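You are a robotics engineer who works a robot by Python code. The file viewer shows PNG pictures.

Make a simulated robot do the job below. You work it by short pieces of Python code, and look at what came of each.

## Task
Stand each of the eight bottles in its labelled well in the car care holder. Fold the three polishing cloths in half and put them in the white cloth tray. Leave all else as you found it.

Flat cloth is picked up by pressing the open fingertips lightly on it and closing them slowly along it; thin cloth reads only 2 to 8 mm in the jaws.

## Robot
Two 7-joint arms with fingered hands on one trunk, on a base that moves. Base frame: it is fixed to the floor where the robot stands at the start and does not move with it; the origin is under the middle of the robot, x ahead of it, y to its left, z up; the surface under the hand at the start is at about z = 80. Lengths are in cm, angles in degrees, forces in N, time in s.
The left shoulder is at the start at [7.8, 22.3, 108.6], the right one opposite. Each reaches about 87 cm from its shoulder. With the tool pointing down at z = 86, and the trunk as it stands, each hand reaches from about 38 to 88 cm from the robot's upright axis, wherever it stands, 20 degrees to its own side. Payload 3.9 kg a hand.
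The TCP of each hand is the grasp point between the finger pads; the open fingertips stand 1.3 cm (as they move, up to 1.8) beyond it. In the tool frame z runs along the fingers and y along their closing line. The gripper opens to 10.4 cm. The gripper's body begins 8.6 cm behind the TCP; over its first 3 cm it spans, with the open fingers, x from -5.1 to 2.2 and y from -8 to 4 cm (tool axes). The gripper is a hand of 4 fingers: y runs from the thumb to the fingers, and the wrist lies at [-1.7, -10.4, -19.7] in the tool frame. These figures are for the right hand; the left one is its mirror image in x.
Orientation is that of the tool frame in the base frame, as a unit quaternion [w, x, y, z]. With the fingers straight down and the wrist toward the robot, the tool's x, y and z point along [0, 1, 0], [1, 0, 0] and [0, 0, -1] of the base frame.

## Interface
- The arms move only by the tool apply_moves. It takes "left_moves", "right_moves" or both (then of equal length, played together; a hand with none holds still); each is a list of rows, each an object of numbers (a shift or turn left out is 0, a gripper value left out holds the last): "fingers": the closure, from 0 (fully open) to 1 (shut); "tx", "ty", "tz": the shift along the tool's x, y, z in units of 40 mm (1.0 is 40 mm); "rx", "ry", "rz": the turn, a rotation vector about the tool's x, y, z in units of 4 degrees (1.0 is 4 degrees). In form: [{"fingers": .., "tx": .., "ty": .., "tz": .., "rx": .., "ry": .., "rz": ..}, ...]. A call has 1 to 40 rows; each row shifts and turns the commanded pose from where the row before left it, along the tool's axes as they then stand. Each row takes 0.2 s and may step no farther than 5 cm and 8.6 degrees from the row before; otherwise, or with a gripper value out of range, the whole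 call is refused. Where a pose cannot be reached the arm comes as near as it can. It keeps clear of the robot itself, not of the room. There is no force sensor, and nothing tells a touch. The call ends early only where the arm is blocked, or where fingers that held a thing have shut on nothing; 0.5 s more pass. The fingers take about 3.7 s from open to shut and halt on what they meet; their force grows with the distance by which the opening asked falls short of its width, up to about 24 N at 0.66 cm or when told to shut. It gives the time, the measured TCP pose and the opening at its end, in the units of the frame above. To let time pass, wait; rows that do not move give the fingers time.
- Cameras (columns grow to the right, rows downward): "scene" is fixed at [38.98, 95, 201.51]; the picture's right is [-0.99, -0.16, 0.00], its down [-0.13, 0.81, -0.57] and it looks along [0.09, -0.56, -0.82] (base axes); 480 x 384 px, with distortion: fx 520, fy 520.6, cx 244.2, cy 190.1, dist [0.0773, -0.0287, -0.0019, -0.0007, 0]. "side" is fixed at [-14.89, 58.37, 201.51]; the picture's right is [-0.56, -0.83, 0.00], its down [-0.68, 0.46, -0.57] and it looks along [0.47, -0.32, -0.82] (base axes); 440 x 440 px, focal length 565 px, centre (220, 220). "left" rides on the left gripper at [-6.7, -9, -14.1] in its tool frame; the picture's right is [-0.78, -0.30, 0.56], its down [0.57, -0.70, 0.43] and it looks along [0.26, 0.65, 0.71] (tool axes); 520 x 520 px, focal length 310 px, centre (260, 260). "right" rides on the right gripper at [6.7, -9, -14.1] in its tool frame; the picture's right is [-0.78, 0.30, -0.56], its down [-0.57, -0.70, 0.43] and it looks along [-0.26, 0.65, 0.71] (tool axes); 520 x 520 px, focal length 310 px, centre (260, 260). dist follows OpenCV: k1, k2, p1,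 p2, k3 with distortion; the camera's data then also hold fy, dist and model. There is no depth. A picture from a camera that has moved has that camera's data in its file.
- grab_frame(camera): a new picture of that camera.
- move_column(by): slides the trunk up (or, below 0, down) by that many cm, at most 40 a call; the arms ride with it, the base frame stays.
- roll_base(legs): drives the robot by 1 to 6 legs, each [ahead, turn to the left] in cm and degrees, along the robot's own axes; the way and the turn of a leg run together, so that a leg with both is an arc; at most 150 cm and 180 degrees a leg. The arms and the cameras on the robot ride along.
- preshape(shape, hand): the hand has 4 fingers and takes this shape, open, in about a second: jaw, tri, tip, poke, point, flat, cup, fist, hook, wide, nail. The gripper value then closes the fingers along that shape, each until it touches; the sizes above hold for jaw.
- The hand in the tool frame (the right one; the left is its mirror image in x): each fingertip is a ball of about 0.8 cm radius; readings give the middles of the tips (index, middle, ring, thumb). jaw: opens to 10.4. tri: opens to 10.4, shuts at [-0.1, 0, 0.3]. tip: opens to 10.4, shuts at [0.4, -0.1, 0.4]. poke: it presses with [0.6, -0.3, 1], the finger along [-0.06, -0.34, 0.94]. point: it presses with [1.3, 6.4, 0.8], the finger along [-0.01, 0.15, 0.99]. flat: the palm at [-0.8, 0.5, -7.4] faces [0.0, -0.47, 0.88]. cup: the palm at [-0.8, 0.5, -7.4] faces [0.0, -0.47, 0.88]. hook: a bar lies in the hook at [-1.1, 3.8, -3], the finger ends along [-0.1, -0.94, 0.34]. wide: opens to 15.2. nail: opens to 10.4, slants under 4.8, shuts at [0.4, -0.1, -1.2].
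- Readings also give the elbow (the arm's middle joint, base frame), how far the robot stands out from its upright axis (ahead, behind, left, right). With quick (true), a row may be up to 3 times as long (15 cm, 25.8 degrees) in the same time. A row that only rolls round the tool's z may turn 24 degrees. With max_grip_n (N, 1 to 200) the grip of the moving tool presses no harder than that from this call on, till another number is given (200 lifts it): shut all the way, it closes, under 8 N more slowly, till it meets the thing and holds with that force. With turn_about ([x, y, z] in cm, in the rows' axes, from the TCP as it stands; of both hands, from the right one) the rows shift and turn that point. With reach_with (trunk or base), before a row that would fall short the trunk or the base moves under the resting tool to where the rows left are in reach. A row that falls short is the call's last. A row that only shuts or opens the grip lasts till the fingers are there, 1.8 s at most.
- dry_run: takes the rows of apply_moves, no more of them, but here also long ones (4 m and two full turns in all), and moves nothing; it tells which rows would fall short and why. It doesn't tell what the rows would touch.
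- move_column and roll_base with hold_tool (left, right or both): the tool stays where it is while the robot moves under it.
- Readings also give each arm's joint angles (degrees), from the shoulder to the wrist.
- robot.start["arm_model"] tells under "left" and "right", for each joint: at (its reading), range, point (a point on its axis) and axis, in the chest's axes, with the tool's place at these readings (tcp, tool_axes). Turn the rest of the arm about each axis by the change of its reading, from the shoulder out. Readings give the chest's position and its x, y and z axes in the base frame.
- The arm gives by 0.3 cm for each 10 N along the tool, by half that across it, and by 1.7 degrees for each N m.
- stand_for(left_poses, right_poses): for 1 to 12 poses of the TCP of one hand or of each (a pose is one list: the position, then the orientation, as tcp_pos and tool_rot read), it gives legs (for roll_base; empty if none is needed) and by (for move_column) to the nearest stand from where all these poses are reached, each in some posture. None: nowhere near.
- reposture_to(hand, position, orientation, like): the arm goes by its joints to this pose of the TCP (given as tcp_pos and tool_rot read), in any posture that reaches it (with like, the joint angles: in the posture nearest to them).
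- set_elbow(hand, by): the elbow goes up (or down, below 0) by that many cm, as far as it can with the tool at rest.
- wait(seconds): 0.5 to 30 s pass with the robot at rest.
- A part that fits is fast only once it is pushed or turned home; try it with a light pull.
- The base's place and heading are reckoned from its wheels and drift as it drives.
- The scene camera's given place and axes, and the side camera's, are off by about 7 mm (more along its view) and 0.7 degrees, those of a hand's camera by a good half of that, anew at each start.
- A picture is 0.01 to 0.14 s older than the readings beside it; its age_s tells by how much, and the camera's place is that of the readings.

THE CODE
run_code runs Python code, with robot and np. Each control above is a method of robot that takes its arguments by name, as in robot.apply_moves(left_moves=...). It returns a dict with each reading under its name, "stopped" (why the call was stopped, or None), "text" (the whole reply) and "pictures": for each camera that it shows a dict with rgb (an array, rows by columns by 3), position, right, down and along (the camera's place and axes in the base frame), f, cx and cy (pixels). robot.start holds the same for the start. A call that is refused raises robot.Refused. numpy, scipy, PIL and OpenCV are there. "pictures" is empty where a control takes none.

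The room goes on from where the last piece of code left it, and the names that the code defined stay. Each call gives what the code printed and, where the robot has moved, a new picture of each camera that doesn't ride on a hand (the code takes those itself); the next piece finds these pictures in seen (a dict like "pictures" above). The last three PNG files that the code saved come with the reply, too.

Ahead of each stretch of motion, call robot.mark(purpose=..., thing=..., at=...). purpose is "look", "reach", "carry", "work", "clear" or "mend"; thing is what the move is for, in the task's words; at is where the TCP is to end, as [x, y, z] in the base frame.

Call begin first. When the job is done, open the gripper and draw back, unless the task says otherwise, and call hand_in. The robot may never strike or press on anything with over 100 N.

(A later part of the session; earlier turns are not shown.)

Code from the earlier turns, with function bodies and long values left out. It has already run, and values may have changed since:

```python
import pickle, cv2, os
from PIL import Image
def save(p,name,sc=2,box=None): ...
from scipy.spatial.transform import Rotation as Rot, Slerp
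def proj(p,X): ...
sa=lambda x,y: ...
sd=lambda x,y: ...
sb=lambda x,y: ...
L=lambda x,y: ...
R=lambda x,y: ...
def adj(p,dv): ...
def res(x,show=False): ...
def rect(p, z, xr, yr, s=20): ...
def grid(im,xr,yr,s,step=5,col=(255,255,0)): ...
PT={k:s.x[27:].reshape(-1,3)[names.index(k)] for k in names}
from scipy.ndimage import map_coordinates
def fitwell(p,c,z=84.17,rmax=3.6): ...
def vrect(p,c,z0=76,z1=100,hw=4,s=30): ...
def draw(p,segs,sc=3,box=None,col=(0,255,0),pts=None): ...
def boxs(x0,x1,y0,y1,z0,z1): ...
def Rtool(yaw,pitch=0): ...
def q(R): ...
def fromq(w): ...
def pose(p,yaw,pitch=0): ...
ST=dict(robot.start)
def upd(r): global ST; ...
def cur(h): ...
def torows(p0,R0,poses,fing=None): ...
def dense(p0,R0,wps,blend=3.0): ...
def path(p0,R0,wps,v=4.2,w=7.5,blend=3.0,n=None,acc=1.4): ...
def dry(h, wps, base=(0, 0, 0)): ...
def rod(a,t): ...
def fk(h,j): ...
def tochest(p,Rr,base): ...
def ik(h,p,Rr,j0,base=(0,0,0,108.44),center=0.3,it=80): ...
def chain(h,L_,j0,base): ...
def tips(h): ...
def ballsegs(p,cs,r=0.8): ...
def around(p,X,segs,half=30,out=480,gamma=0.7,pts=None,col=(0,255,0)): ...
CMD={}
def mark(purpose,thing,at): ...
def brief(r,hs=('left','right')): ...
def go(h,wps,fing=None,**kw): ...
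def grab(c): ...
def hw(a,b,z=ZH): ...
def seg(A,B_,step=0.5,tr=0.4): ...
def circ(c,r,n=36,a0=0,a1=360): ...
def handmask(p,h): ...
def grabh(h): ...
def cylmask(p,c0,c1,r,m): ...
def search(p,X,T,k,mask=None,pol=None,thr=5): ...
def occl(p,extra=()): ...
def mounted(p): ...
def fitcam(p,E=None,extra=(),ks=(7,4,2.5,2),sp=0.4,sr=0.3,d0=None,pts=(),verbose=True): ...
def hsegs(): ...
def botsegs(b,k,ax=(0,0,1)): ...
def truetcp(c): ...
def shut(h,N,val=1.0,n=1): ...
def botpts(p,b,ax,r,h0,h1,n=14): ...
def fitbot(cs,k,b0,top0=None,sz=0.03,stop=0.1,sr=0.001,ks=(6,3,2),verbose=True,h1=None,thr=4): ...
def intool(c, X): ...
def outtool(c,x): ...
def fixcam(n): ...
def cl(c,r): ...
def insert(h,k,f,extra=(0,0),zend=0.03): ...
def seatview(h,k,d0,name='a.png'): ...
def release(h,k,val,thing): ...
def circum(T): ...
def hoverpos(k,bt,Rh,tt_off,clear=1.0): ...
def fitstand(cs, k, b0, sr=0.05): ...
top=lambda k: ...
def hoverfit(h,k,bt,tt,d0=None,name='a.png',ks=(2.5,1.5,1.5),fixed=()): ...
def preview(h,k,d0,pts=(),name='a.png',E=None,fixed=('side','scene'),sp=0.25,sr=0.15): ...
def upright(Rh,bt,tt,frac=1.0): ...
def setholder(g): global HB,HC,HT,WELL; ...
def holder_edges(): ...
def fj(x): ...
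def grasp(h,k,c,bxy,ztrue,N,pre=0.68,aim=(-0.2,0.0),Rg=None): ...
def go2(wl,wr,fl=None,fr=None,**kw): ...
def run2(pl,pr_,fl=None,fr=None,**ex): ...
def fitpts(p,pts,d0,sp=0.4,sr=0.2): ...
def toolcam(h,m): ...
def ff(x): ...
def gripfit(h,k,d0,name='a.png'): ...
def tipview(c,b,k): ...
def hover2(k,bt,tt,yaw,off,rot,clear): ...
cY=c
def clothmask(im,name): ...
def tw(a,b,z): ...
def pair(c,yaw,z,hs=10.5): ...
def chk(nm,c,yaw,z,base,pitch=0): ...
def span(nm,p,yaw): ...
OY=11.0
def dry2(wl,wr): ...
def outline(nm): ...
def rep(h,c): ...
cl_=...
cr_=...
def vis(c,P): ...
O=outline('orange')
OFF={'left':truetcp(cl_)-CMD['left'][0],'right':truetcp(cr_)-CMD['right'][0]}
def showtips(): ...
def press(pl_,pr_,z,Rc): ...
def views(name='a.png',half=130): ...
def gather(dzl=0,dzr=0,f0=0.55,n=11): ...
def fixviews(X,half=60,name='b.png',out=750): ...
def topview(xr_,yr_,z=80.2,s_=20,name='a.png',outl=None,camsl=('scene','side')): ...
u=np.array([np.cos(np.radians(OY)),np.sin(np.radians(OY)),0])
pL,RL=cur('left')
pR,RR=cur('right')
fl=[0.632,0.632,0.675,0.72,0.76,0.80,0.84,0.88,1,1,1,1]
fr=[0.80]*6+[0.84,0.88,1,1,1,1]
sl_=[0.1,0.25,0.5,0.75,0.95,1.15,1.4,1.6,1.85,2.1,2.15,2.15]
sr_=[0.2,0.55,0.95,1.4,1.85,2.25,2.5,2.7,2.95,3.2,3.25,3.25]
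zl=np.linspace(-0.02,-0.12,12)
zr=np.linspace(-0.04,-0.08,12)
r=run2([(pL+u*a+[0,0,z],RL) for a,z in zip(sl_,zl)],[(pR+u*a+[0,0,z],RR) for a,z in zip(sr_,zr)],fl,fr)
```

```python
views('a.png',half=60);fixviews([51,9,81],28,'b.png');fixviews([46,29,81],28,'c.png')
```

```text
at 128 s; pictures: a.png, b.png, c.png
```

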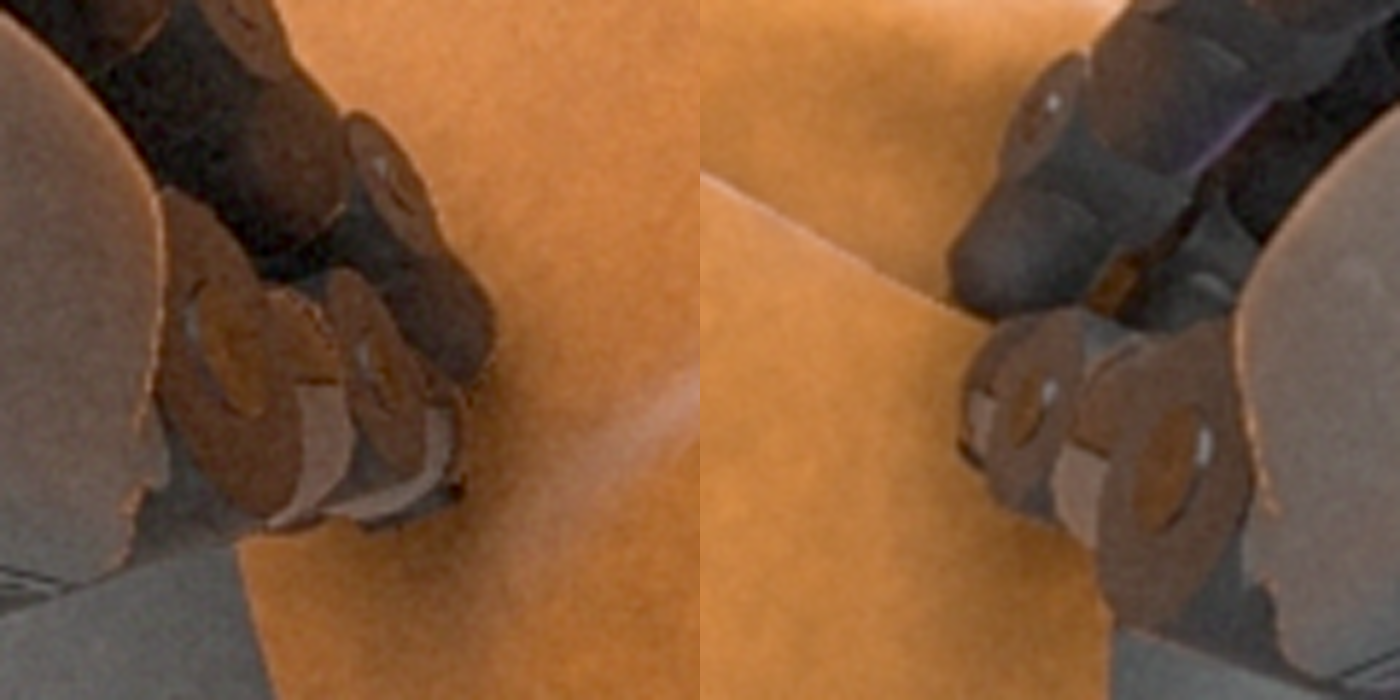

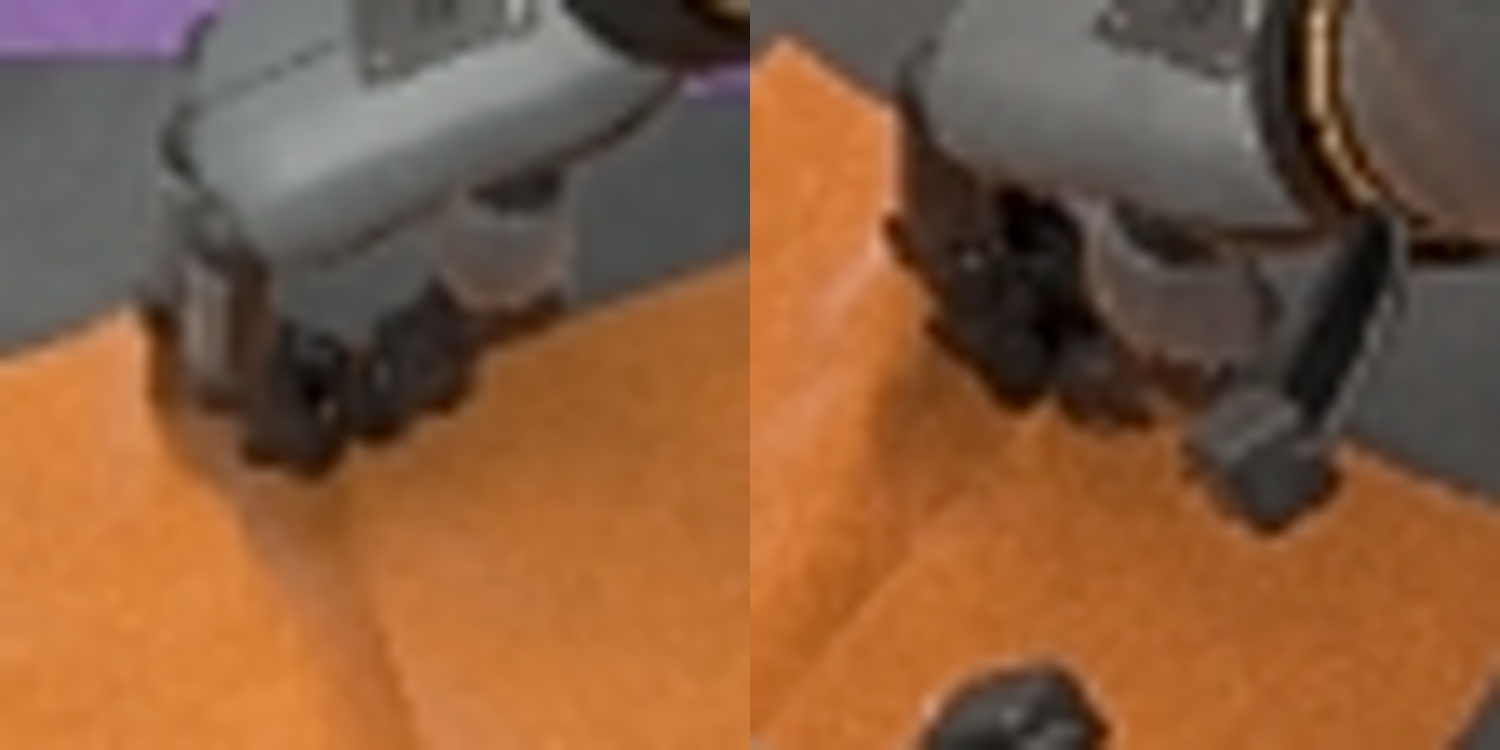

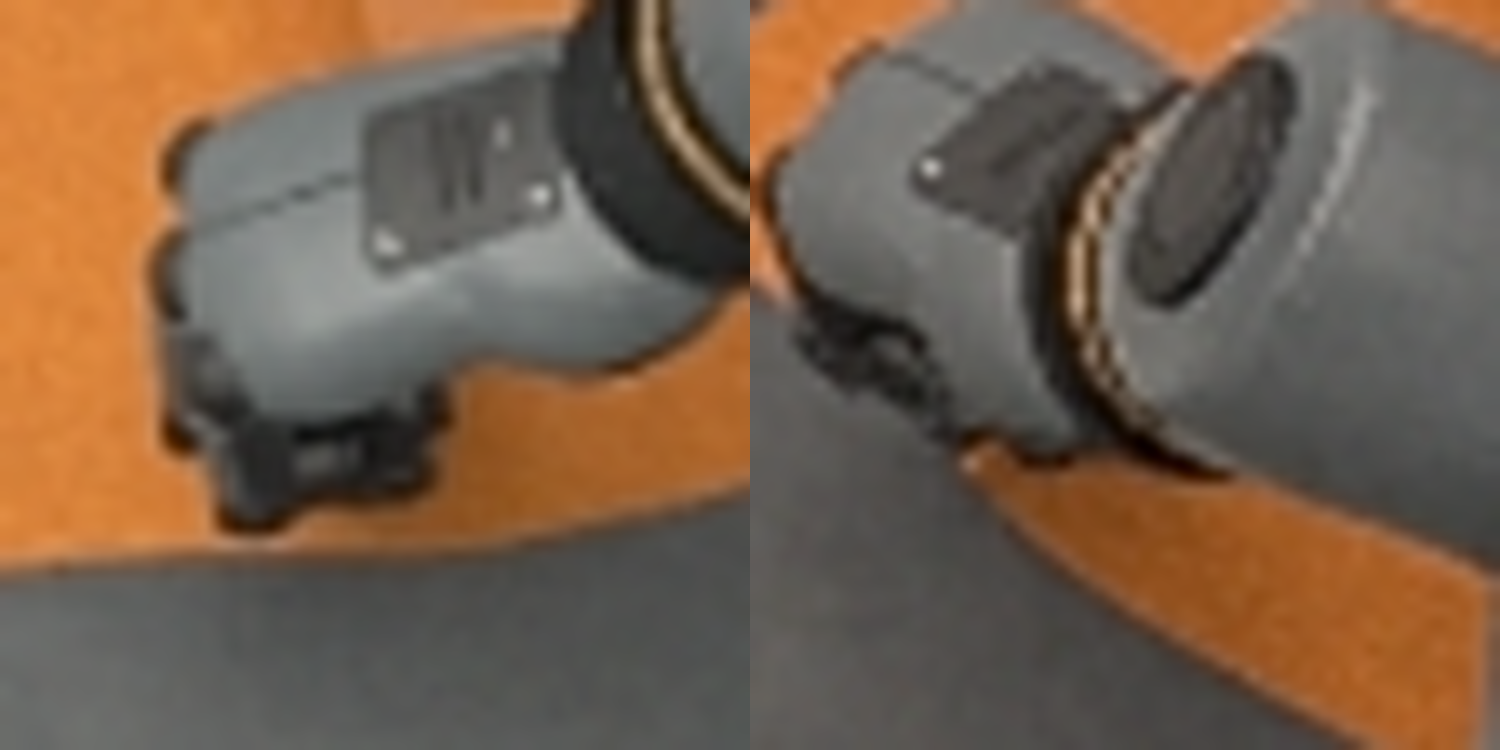

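```python
def edgeprof(c,A_,B_,n=260):
    A_,B_=np.array(A_),np.array(B_);t=(B_-A_)/np.linalg.norm(B_-A_);nn=np.array([-t[1],t[0],0]);Ln=np.linalg.norm(B_-A_)
    im=np.asarray(c['rgb']).astype(float);g=cv2.GaussianBlur(im[...,0]-im[...,2],(0,0),0.8);ss=np.linspace(0.2,Ln-0.2,n);o=[]
    w=np.arange(-1.6,1.6,0.01)
    for s_ in ss:
        uv=proj(c,A_+s_*t+np.outer(w,nn))-.5
        v=map_coordinates(g,[uv[:,1],uv[:,0]],order=1,mode='nearest');lo,hi=v[:20].mean(),v[-20:].mean()
        fr_=np.clip((v-lo)/(hi-lo+1e-6),0,1);i=np.argmin(abs(fr_-0.5));o.append(w[i] if abs(hi-lo)>50 and uv.min()>0 and uv.max()<519 else np.nan)
    return ss,np.array(o)
im=np.full((900,1400,3),255,np.uint8)
for j,(cc,A_,B_) in enumerate([(cr_,PT['oFL'],PT['oFR']),(cl_,PT['oFL'],PT['oFR']),(cY,PT['oNL'],np.array([35.57,4.64,80.16])),(cY,np.array([35.57,4.64,80.16]),PT['oFR'])]):
    ss,o=edgeprof(cc,A_,B_)
    for a,b in zip(ss,o):
        if np.isfinite(b): cv2.circle(im,(int(50+a*50),int(120+j*200+(b-np.nanmedian(o))*220)),1,(0,0,0),-1)
for k in range(27): cv2.line(im,(50+k*50,0),(50+k*50,900),(200,200,255),1);cv2.putText(im,str(k),(52+k*50,890),0,0.5,(0,0,0),1)
Image.fromarray(im).save('a.png')
pr=grabh('right');pl=grabh('left');save(pr,'r.png',2);save(pl,'l.png',2)
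```

```text
at 128 s; pictures: a.png, r.png, l.png
```

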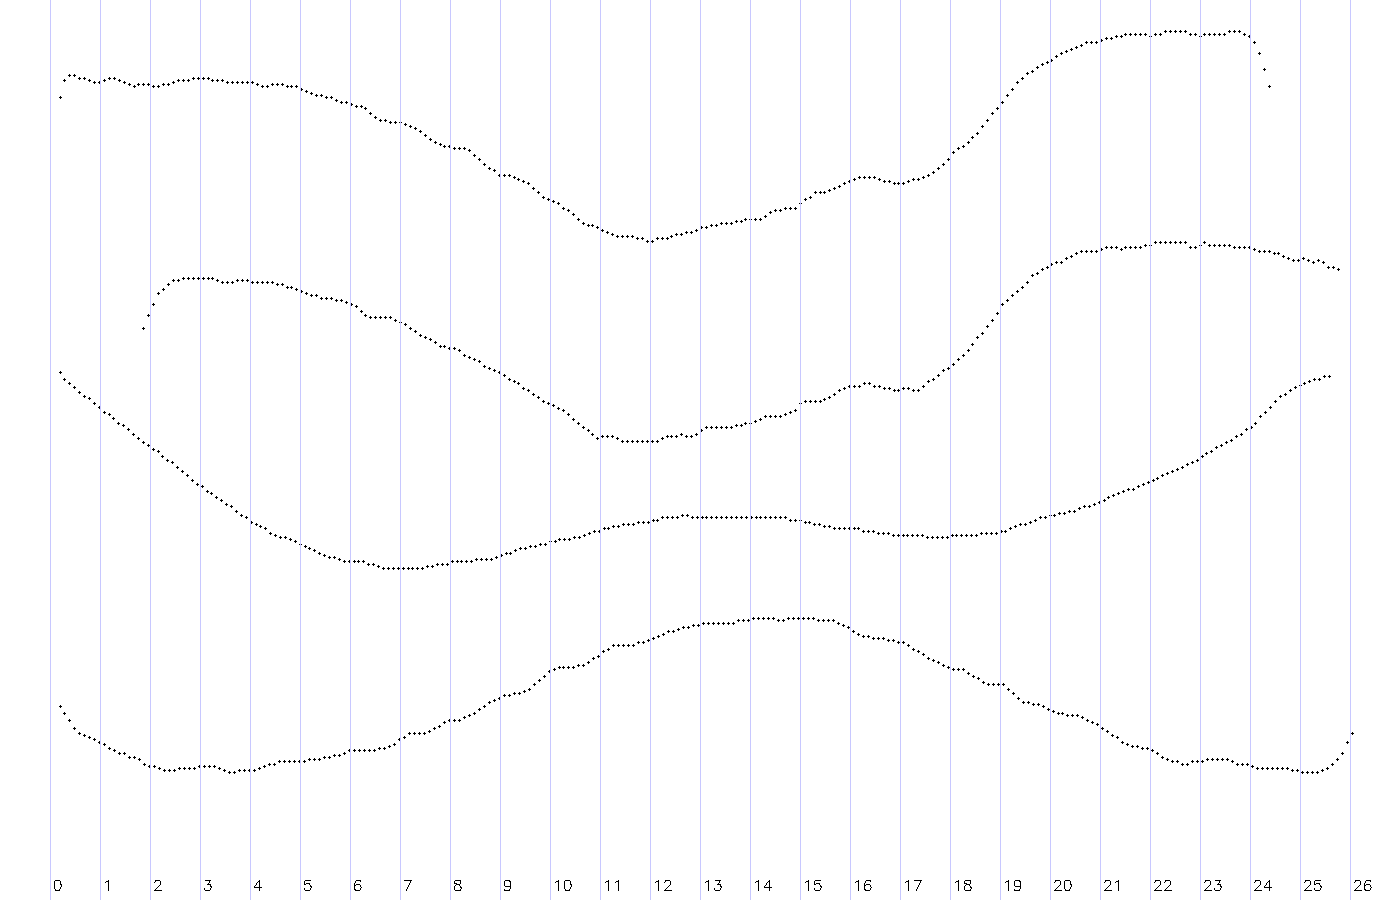

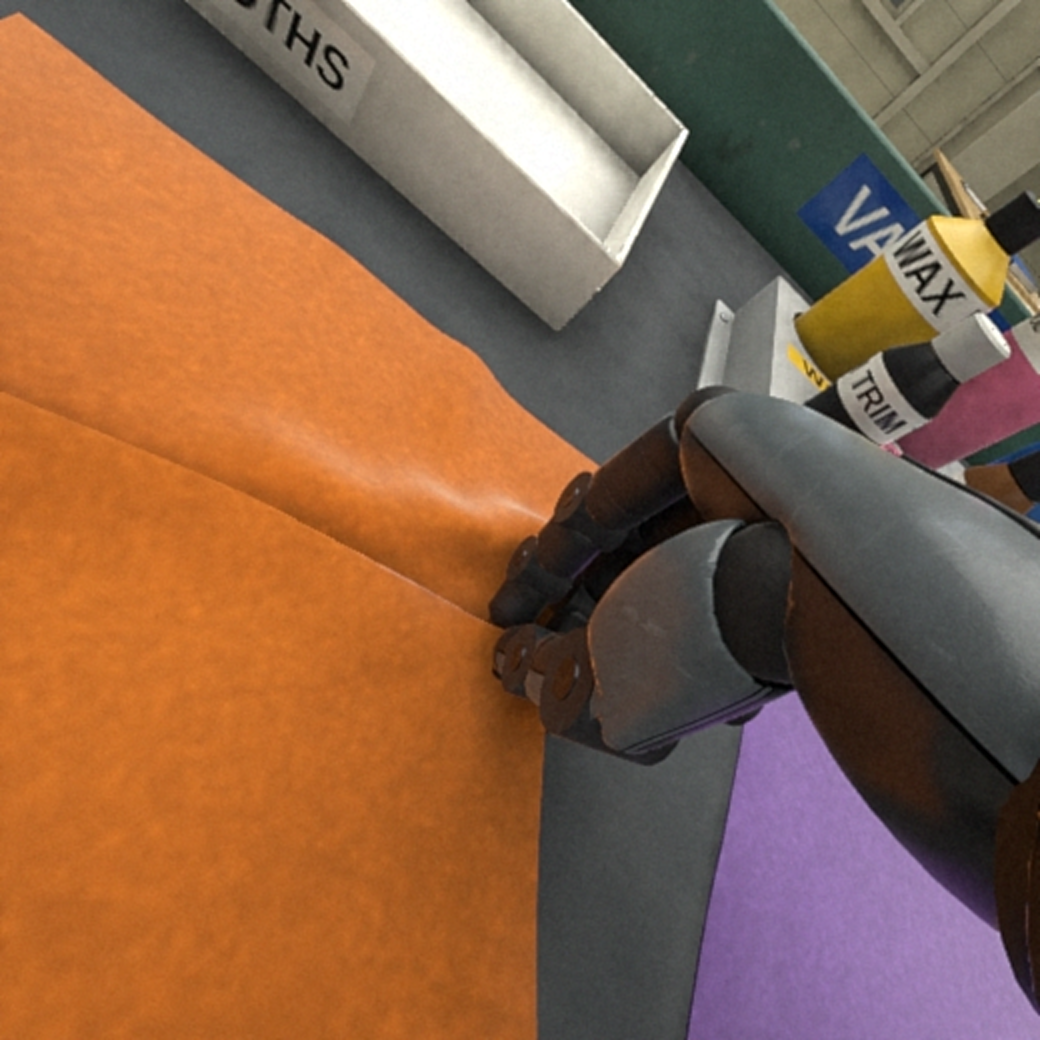

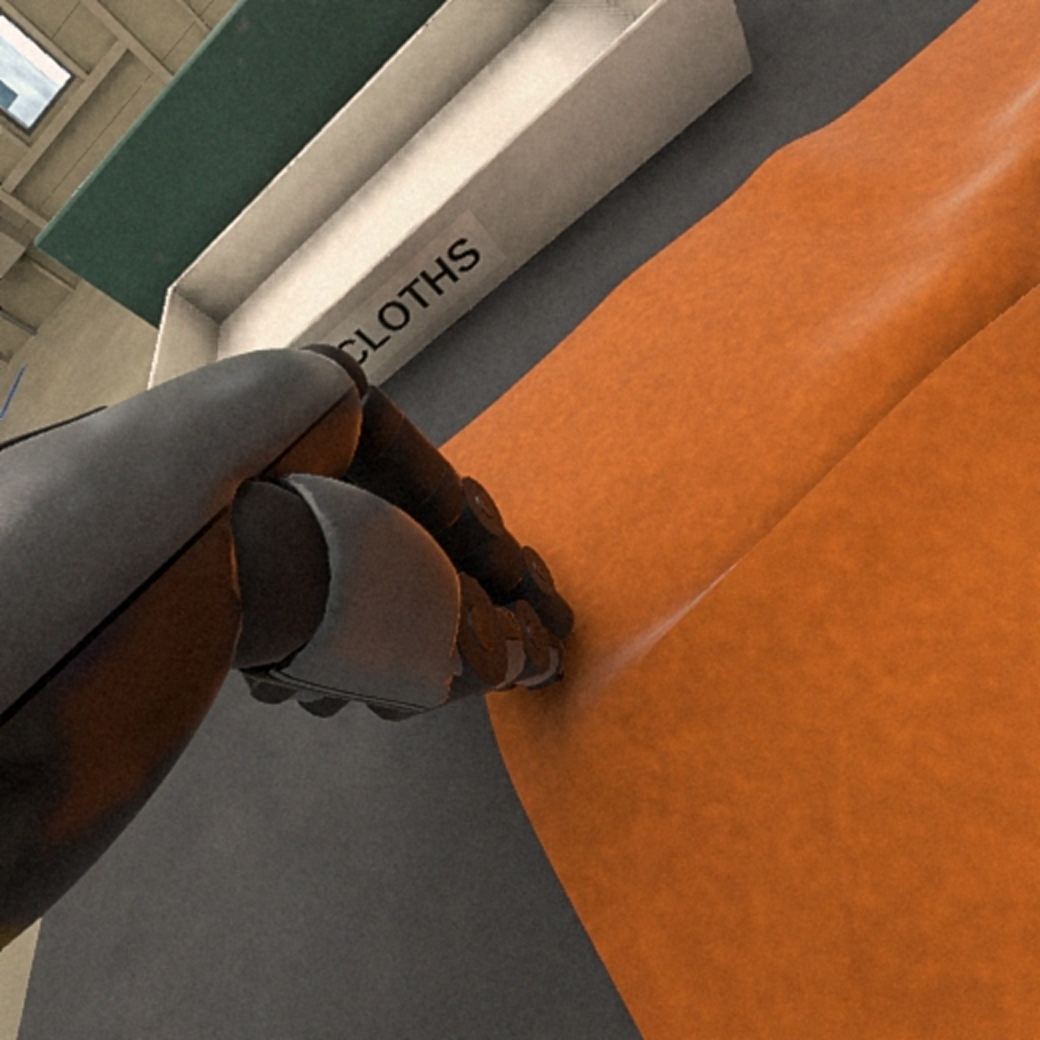

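```python
mark('mend','orange polishing cloth',[45,29.6,81.4])
Rl=Rtool(18,1.5);pt=np.array([44.85,29.2,0])-OFF['left']*[1,1,0]
p0,R0_=CMD['left']
ps=[(p0+[0,0,0.6],R0_),(p0+[0,0,1.2],R0_)]
for t in np.linspace(0,1,11)[1:]:
    ps.append((np.r_[p0[:2]+(pt-p0)[:2]*t,p0[2]+1.4],Slerp([0,1],Rot.concatenate([R0_,Rl]))(t)))
ps+=[(np.r_[pt[:2],82.3],Rl),(np.r_[pt[:2],82.0],Rl)]
fs=[None,None]+[0.27]*12
r=upd(robot.apply_moves(left_moves=torows(p0,R0_,ps,fs)));CMD['left']=ps[-1];brief(r);showtips()
def touch(h,z,steps=(0.6,0.9,1)):
    p0,R0_=CMD[h];ps=[(np.r_[p0[:2],p0[2]+(z-p0[2])*t],R0_) for t in steps]
    r=upd(robot.apply_moves(**{h+'_moves':torows(p0,R0_,ps)}));CMD[h]=ps[-1];brief(r,(h,));print('rot err',np.degrees((R0_.inv()*cur(h)[1]).as_rotvec()))
print('rot err',np.degrees((Rl.inv()*cur('left')[1]).as_rotvec()))
touch('left',81.25);showtips()
views('b.png',half=160);topview((26,66),(0,40),outl=O)
```

```text
t 130.8 stopped None chest z 123.35
left [44.93 29.65 82.02] yaw 17.7 zaxis [0.026, 0.006, -1.0] w 7.57 j [11, 52, -56, 123, 1, -65, 70] elb [4.0, 45.0, 104.0] err [-0.06  0.08  0.02]
right [51.73  9.55 81.37] yaw 11.0 zaxis [0.019, 0.005, -1.0] w 0.55 j [47, 49, -72, 115, -160, 80, -88] elb [47.0, -27.0, 111.0] err [-0.14  0.01  0.13]
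left [[-1.15, 4.53, 0.37], [1.09, 4.54, 0.37], [-0.04, -4.61, 0.32]] w 7.57
right [[0.74, 1.07, 0.25], [-1.12, 0.74, 0.25], [0.1, -0.3, -0.05]] w 0.55
rot err [-0.03 -0.17  0.34]
t 131.6 stopped None chest z 123.35
left [44.94 29.56 81.38] yaw 17.7 zaxis [0.026, 0.006, -1.0] w 7.57 j [11, 52, -56, 122, 0, -65, 70] elb [4.0, 45.0, 104.0] err [-0.05 -0.01  0.13]
rot err [-0.03 -0.17  0.34]
left [[-1.15, 4.53, 0.37], [1.09, 4.54, 0.37], [-0.04, -4.61, 0.32]] w 7.57
right [[0.74, 1.07, 0.25], [-1.12, 0.74, 0.25], [0.1, -0.3, -0.05]] w 0.55
at 132 s; pictures: scene, side, b.png, a.png
```

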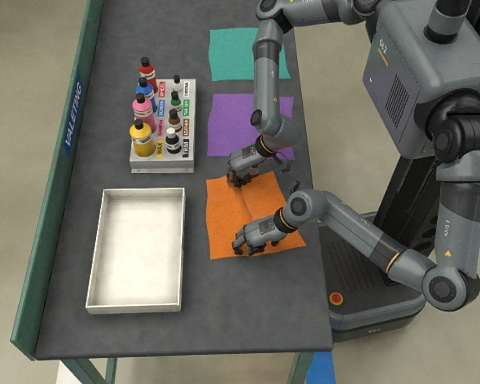

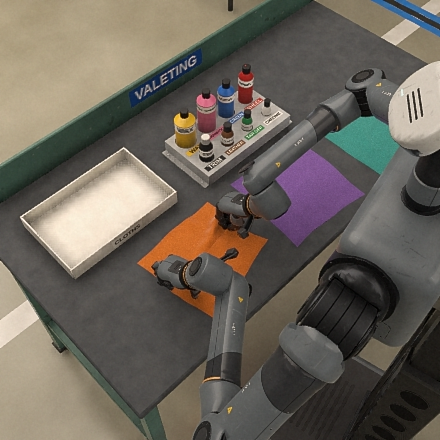

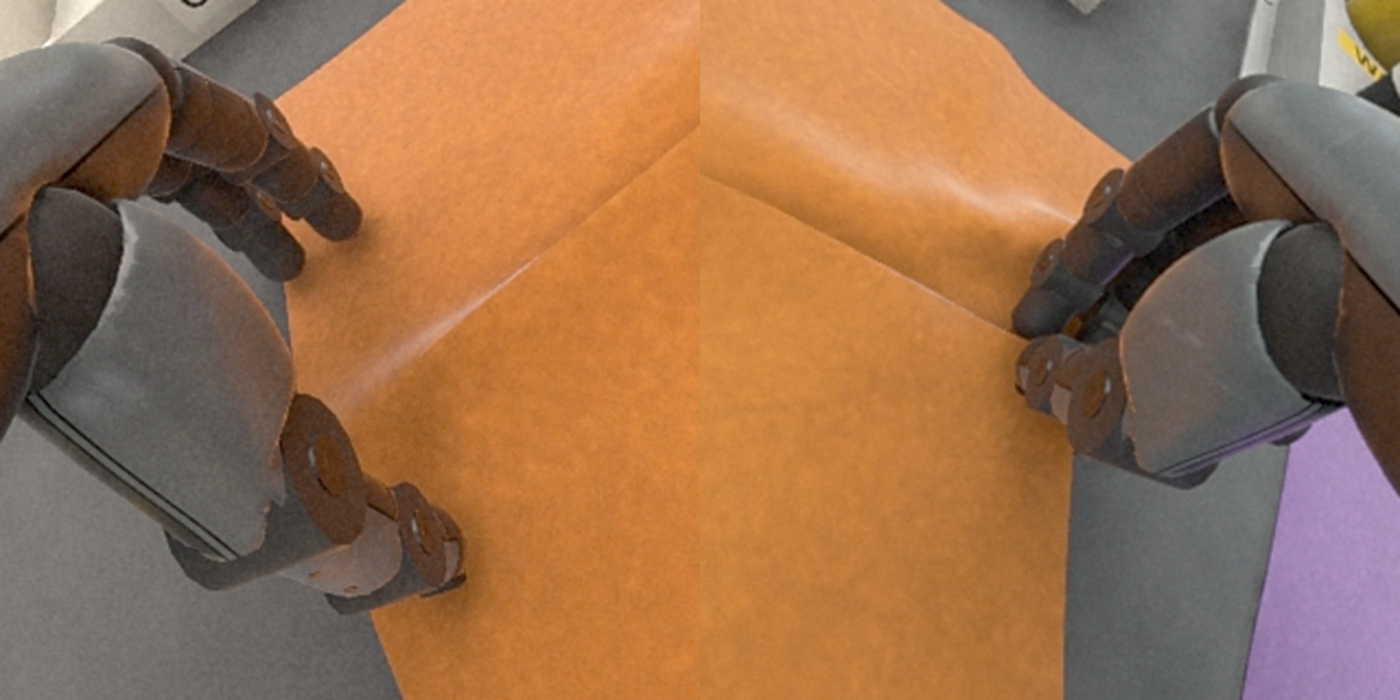

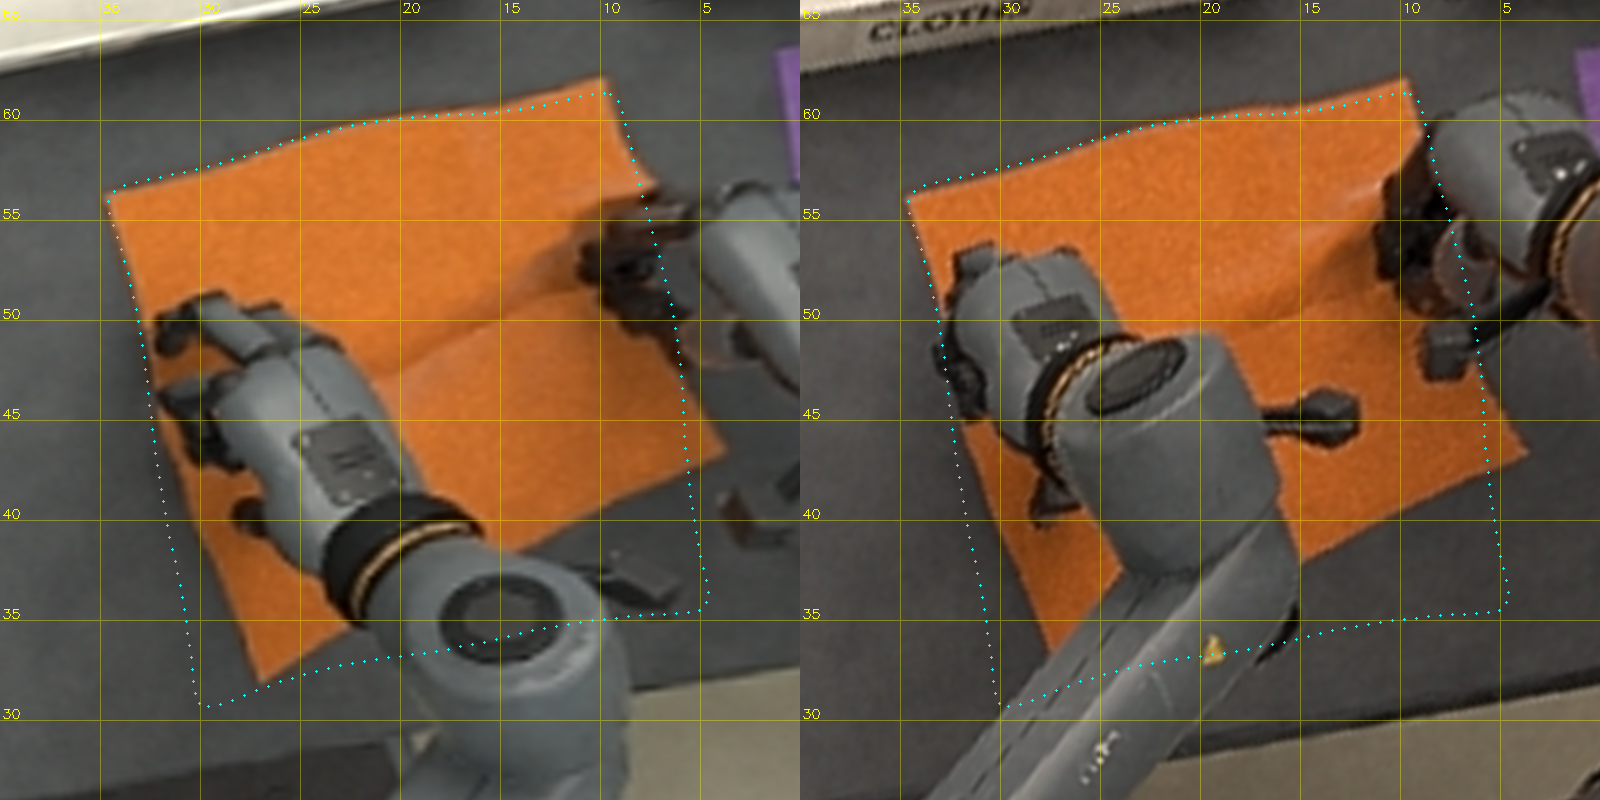

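```python
mark('work','orange polishing cloth',CMD['left'][0])
def closeto(h,f0,f1,step=0.036,dz=0.0,tail=0):
    n=max(1,int(round((f1-f0)/step)));fs=np.linspace(f0,f1,n+1)[1:].tolist()+[f1]*tail
    p0,R0_=CMD[h];ps=[(p0+[0,0,dz*min(1,(i+1)/n)],R0_) for i in range(len(fs))]
    r=upd(robot.apply_moves(**{h+'_moves':torows(p0,R0_,ps,fs)}));CMD[h]=ps[-1];brief(r,(h,));print('rot err',np.degrees((R0_.inv()*cur(h)[1]).as_rotvec()))
    if r['stopped']: CMD.pop(h)
    showtips()
closeto('left',0.27,0.56)
views('b.png',half=160);topview((26,66),(0,40),outl=O)
```

```text
t 136.7 stopped stopped in row 8 (left hand): the held thing left the tool; the commanded pose is now the measured one chest z 123.34
left [45.06 29.6  81.45] yaw 17.7 zaxis [0.025, 0.004, -1.0] w 4.84 j [11, 52, -56, 122, 0, -65, 70] elb [4.0, 45.0, 104.0] err [0.07 0.03 0.2 ]
rot err [ 0.06 -0.23  0.34]
left [[-0.95, 3.17, 0.42], [1.05, 3.1, 0.34], [0.08, -3.42, 0.31]] w 4.84
right [[0.81, 0.99, 0.37], [-1.12, 0.74, 0.25], [0.1, -0.3, -0.05]] w 0.51
at 137 s; pictures: scene, side, b.png, a.png
```

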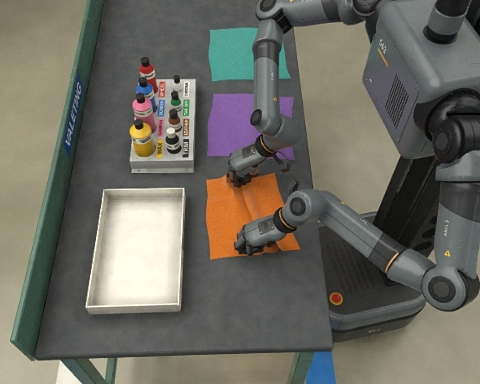

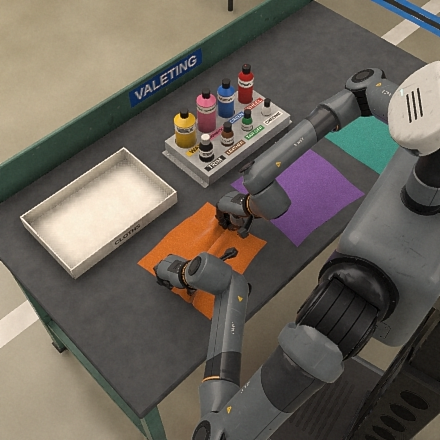

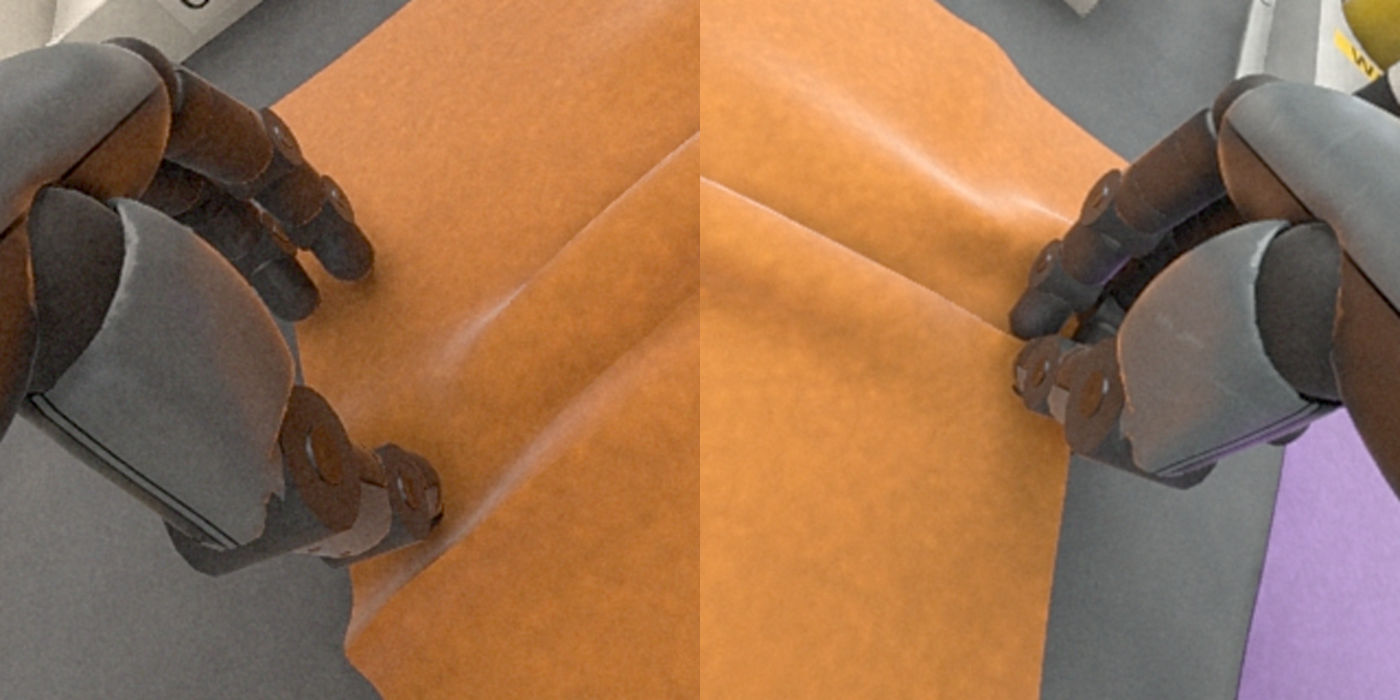

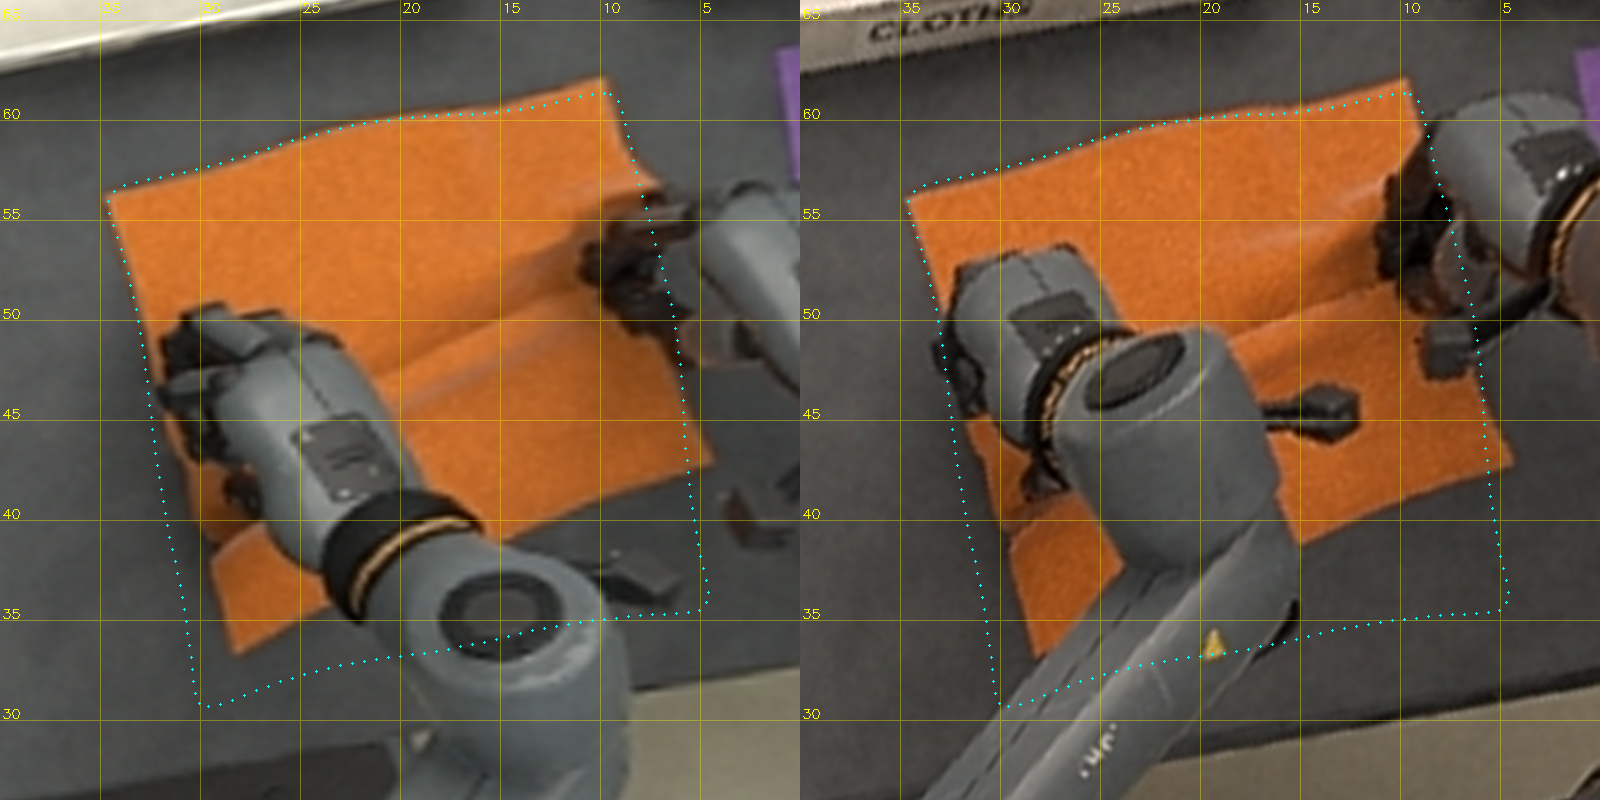

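```python
p0,R0_=cur('left');CMD['left']=(p0,R0_);u=np.array([np.cos(np.radians(18)),np.sin(np.radians(18)),0])
ps=[(p0+u*a+[0,0,z],R0_) for a,z in zip([0.1,0.25,0.45,0.65,0.85,1.05,1.2,1.35,1.4],[-0.07]*9)]
r=upd(robot.apply_moves(left_moves=torows(p0,R0_,ps+[ps[-1]],[1.0]*10),max_grip_n=7.5));CMD['left']=ps[-1];brief(r);showtips()
views('b.png',half=160);topview((26,66),(0,40),outl=O)
```

```text
t 139.2 stopped None chest z 123.35
left [46.36 30.01 81.43] yaw 17.7 zaxis [0.025, 0.004, -1.0] w 0.94 j [13, 50, -56, 120, 2, -64, 69] elb [5.0, 45.0, 104.0] err [-0.03 -0.02  0.05]
right [51.71  9.51 81.46] yaw 10.9 zaxis [0.018, 0.006, -1.0] w 0.47 j [47, 49, -72, 115, -160, 80, -88] elb [47.0, -27.0, 111.0] err [-0.16 -0.03  0.22]
left [[-0.69, 0.07, 0.32], [1.16, -0.06, 0.4], [0.06, -2.95, 0.27]] w 0.94
right [[0.81, 0.99, 0.37], [-1.09, 0.71, 0.32], [0.1, -0.3, -0.05]] w 0.47
at 140 s; pictures: scene, side, b.png, a.png
```

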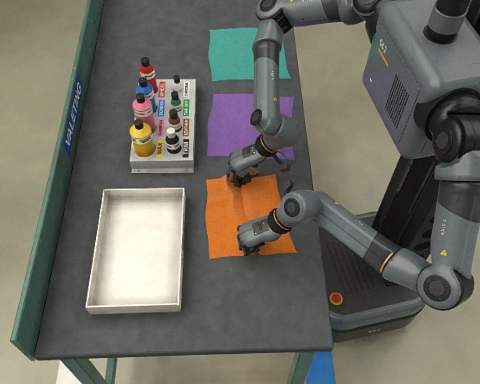

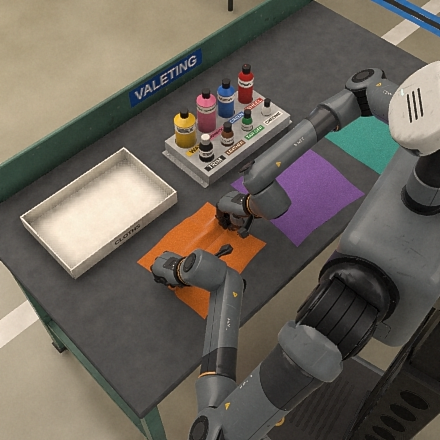

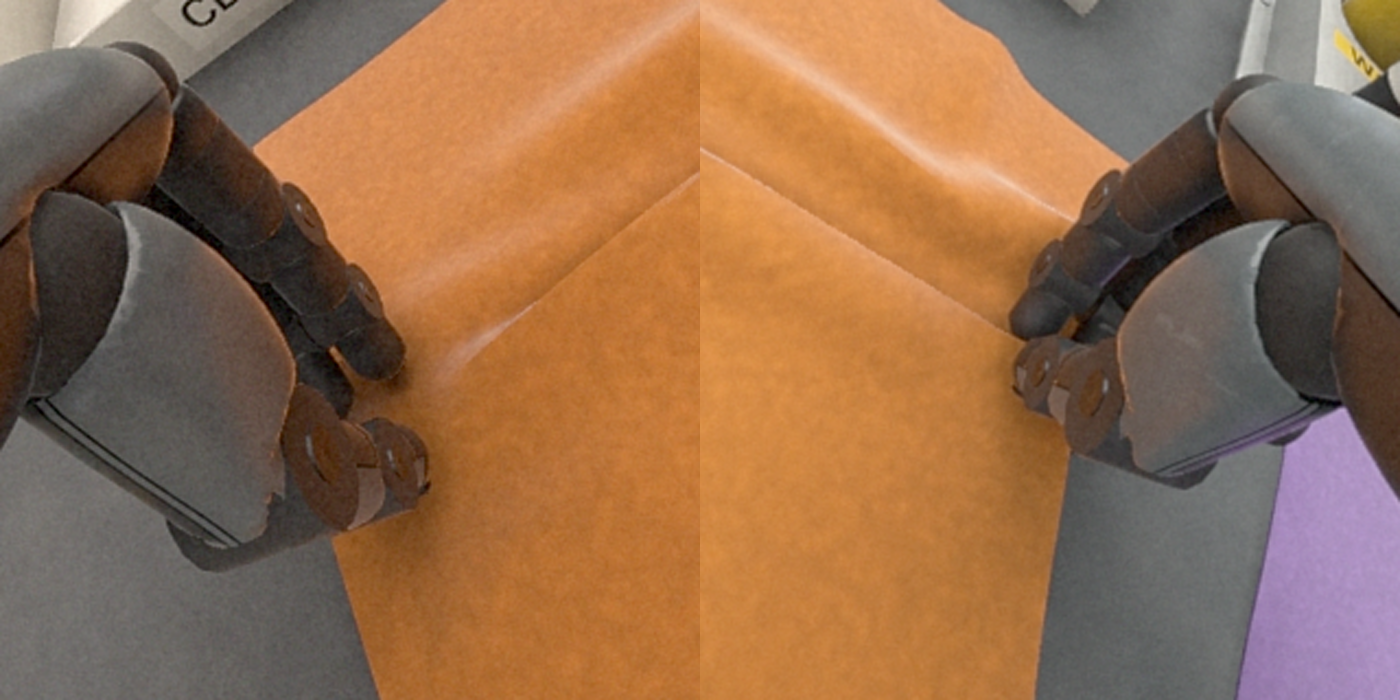

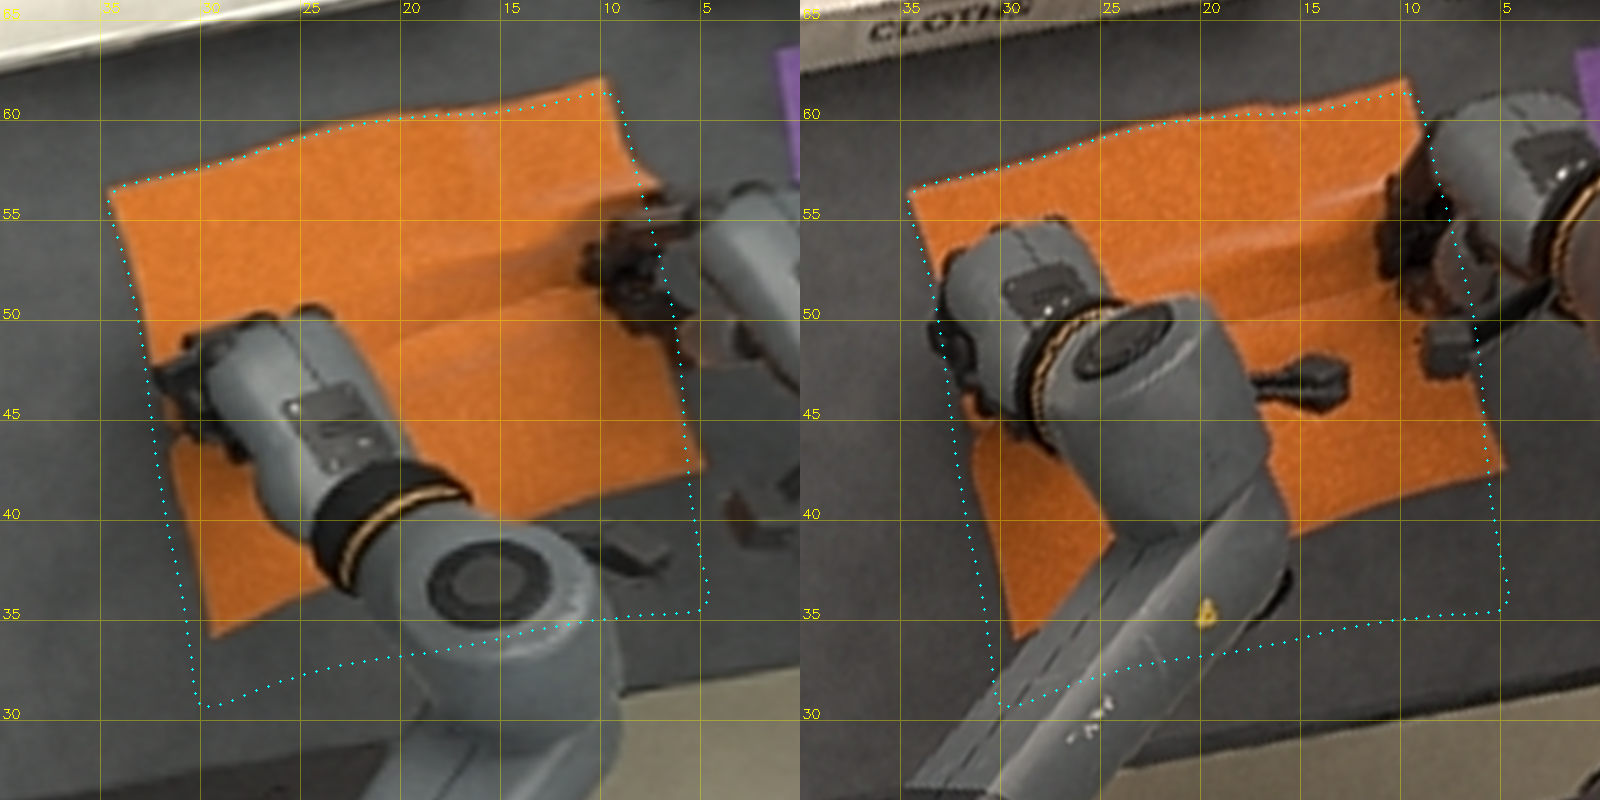

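```python
print(ST['left_gripper_width']);views('a.png',half=70);fixviews([45,29,81],24,'b.png')
```

```text
0.94
at 140 s; pictures: a.png, b.png
```

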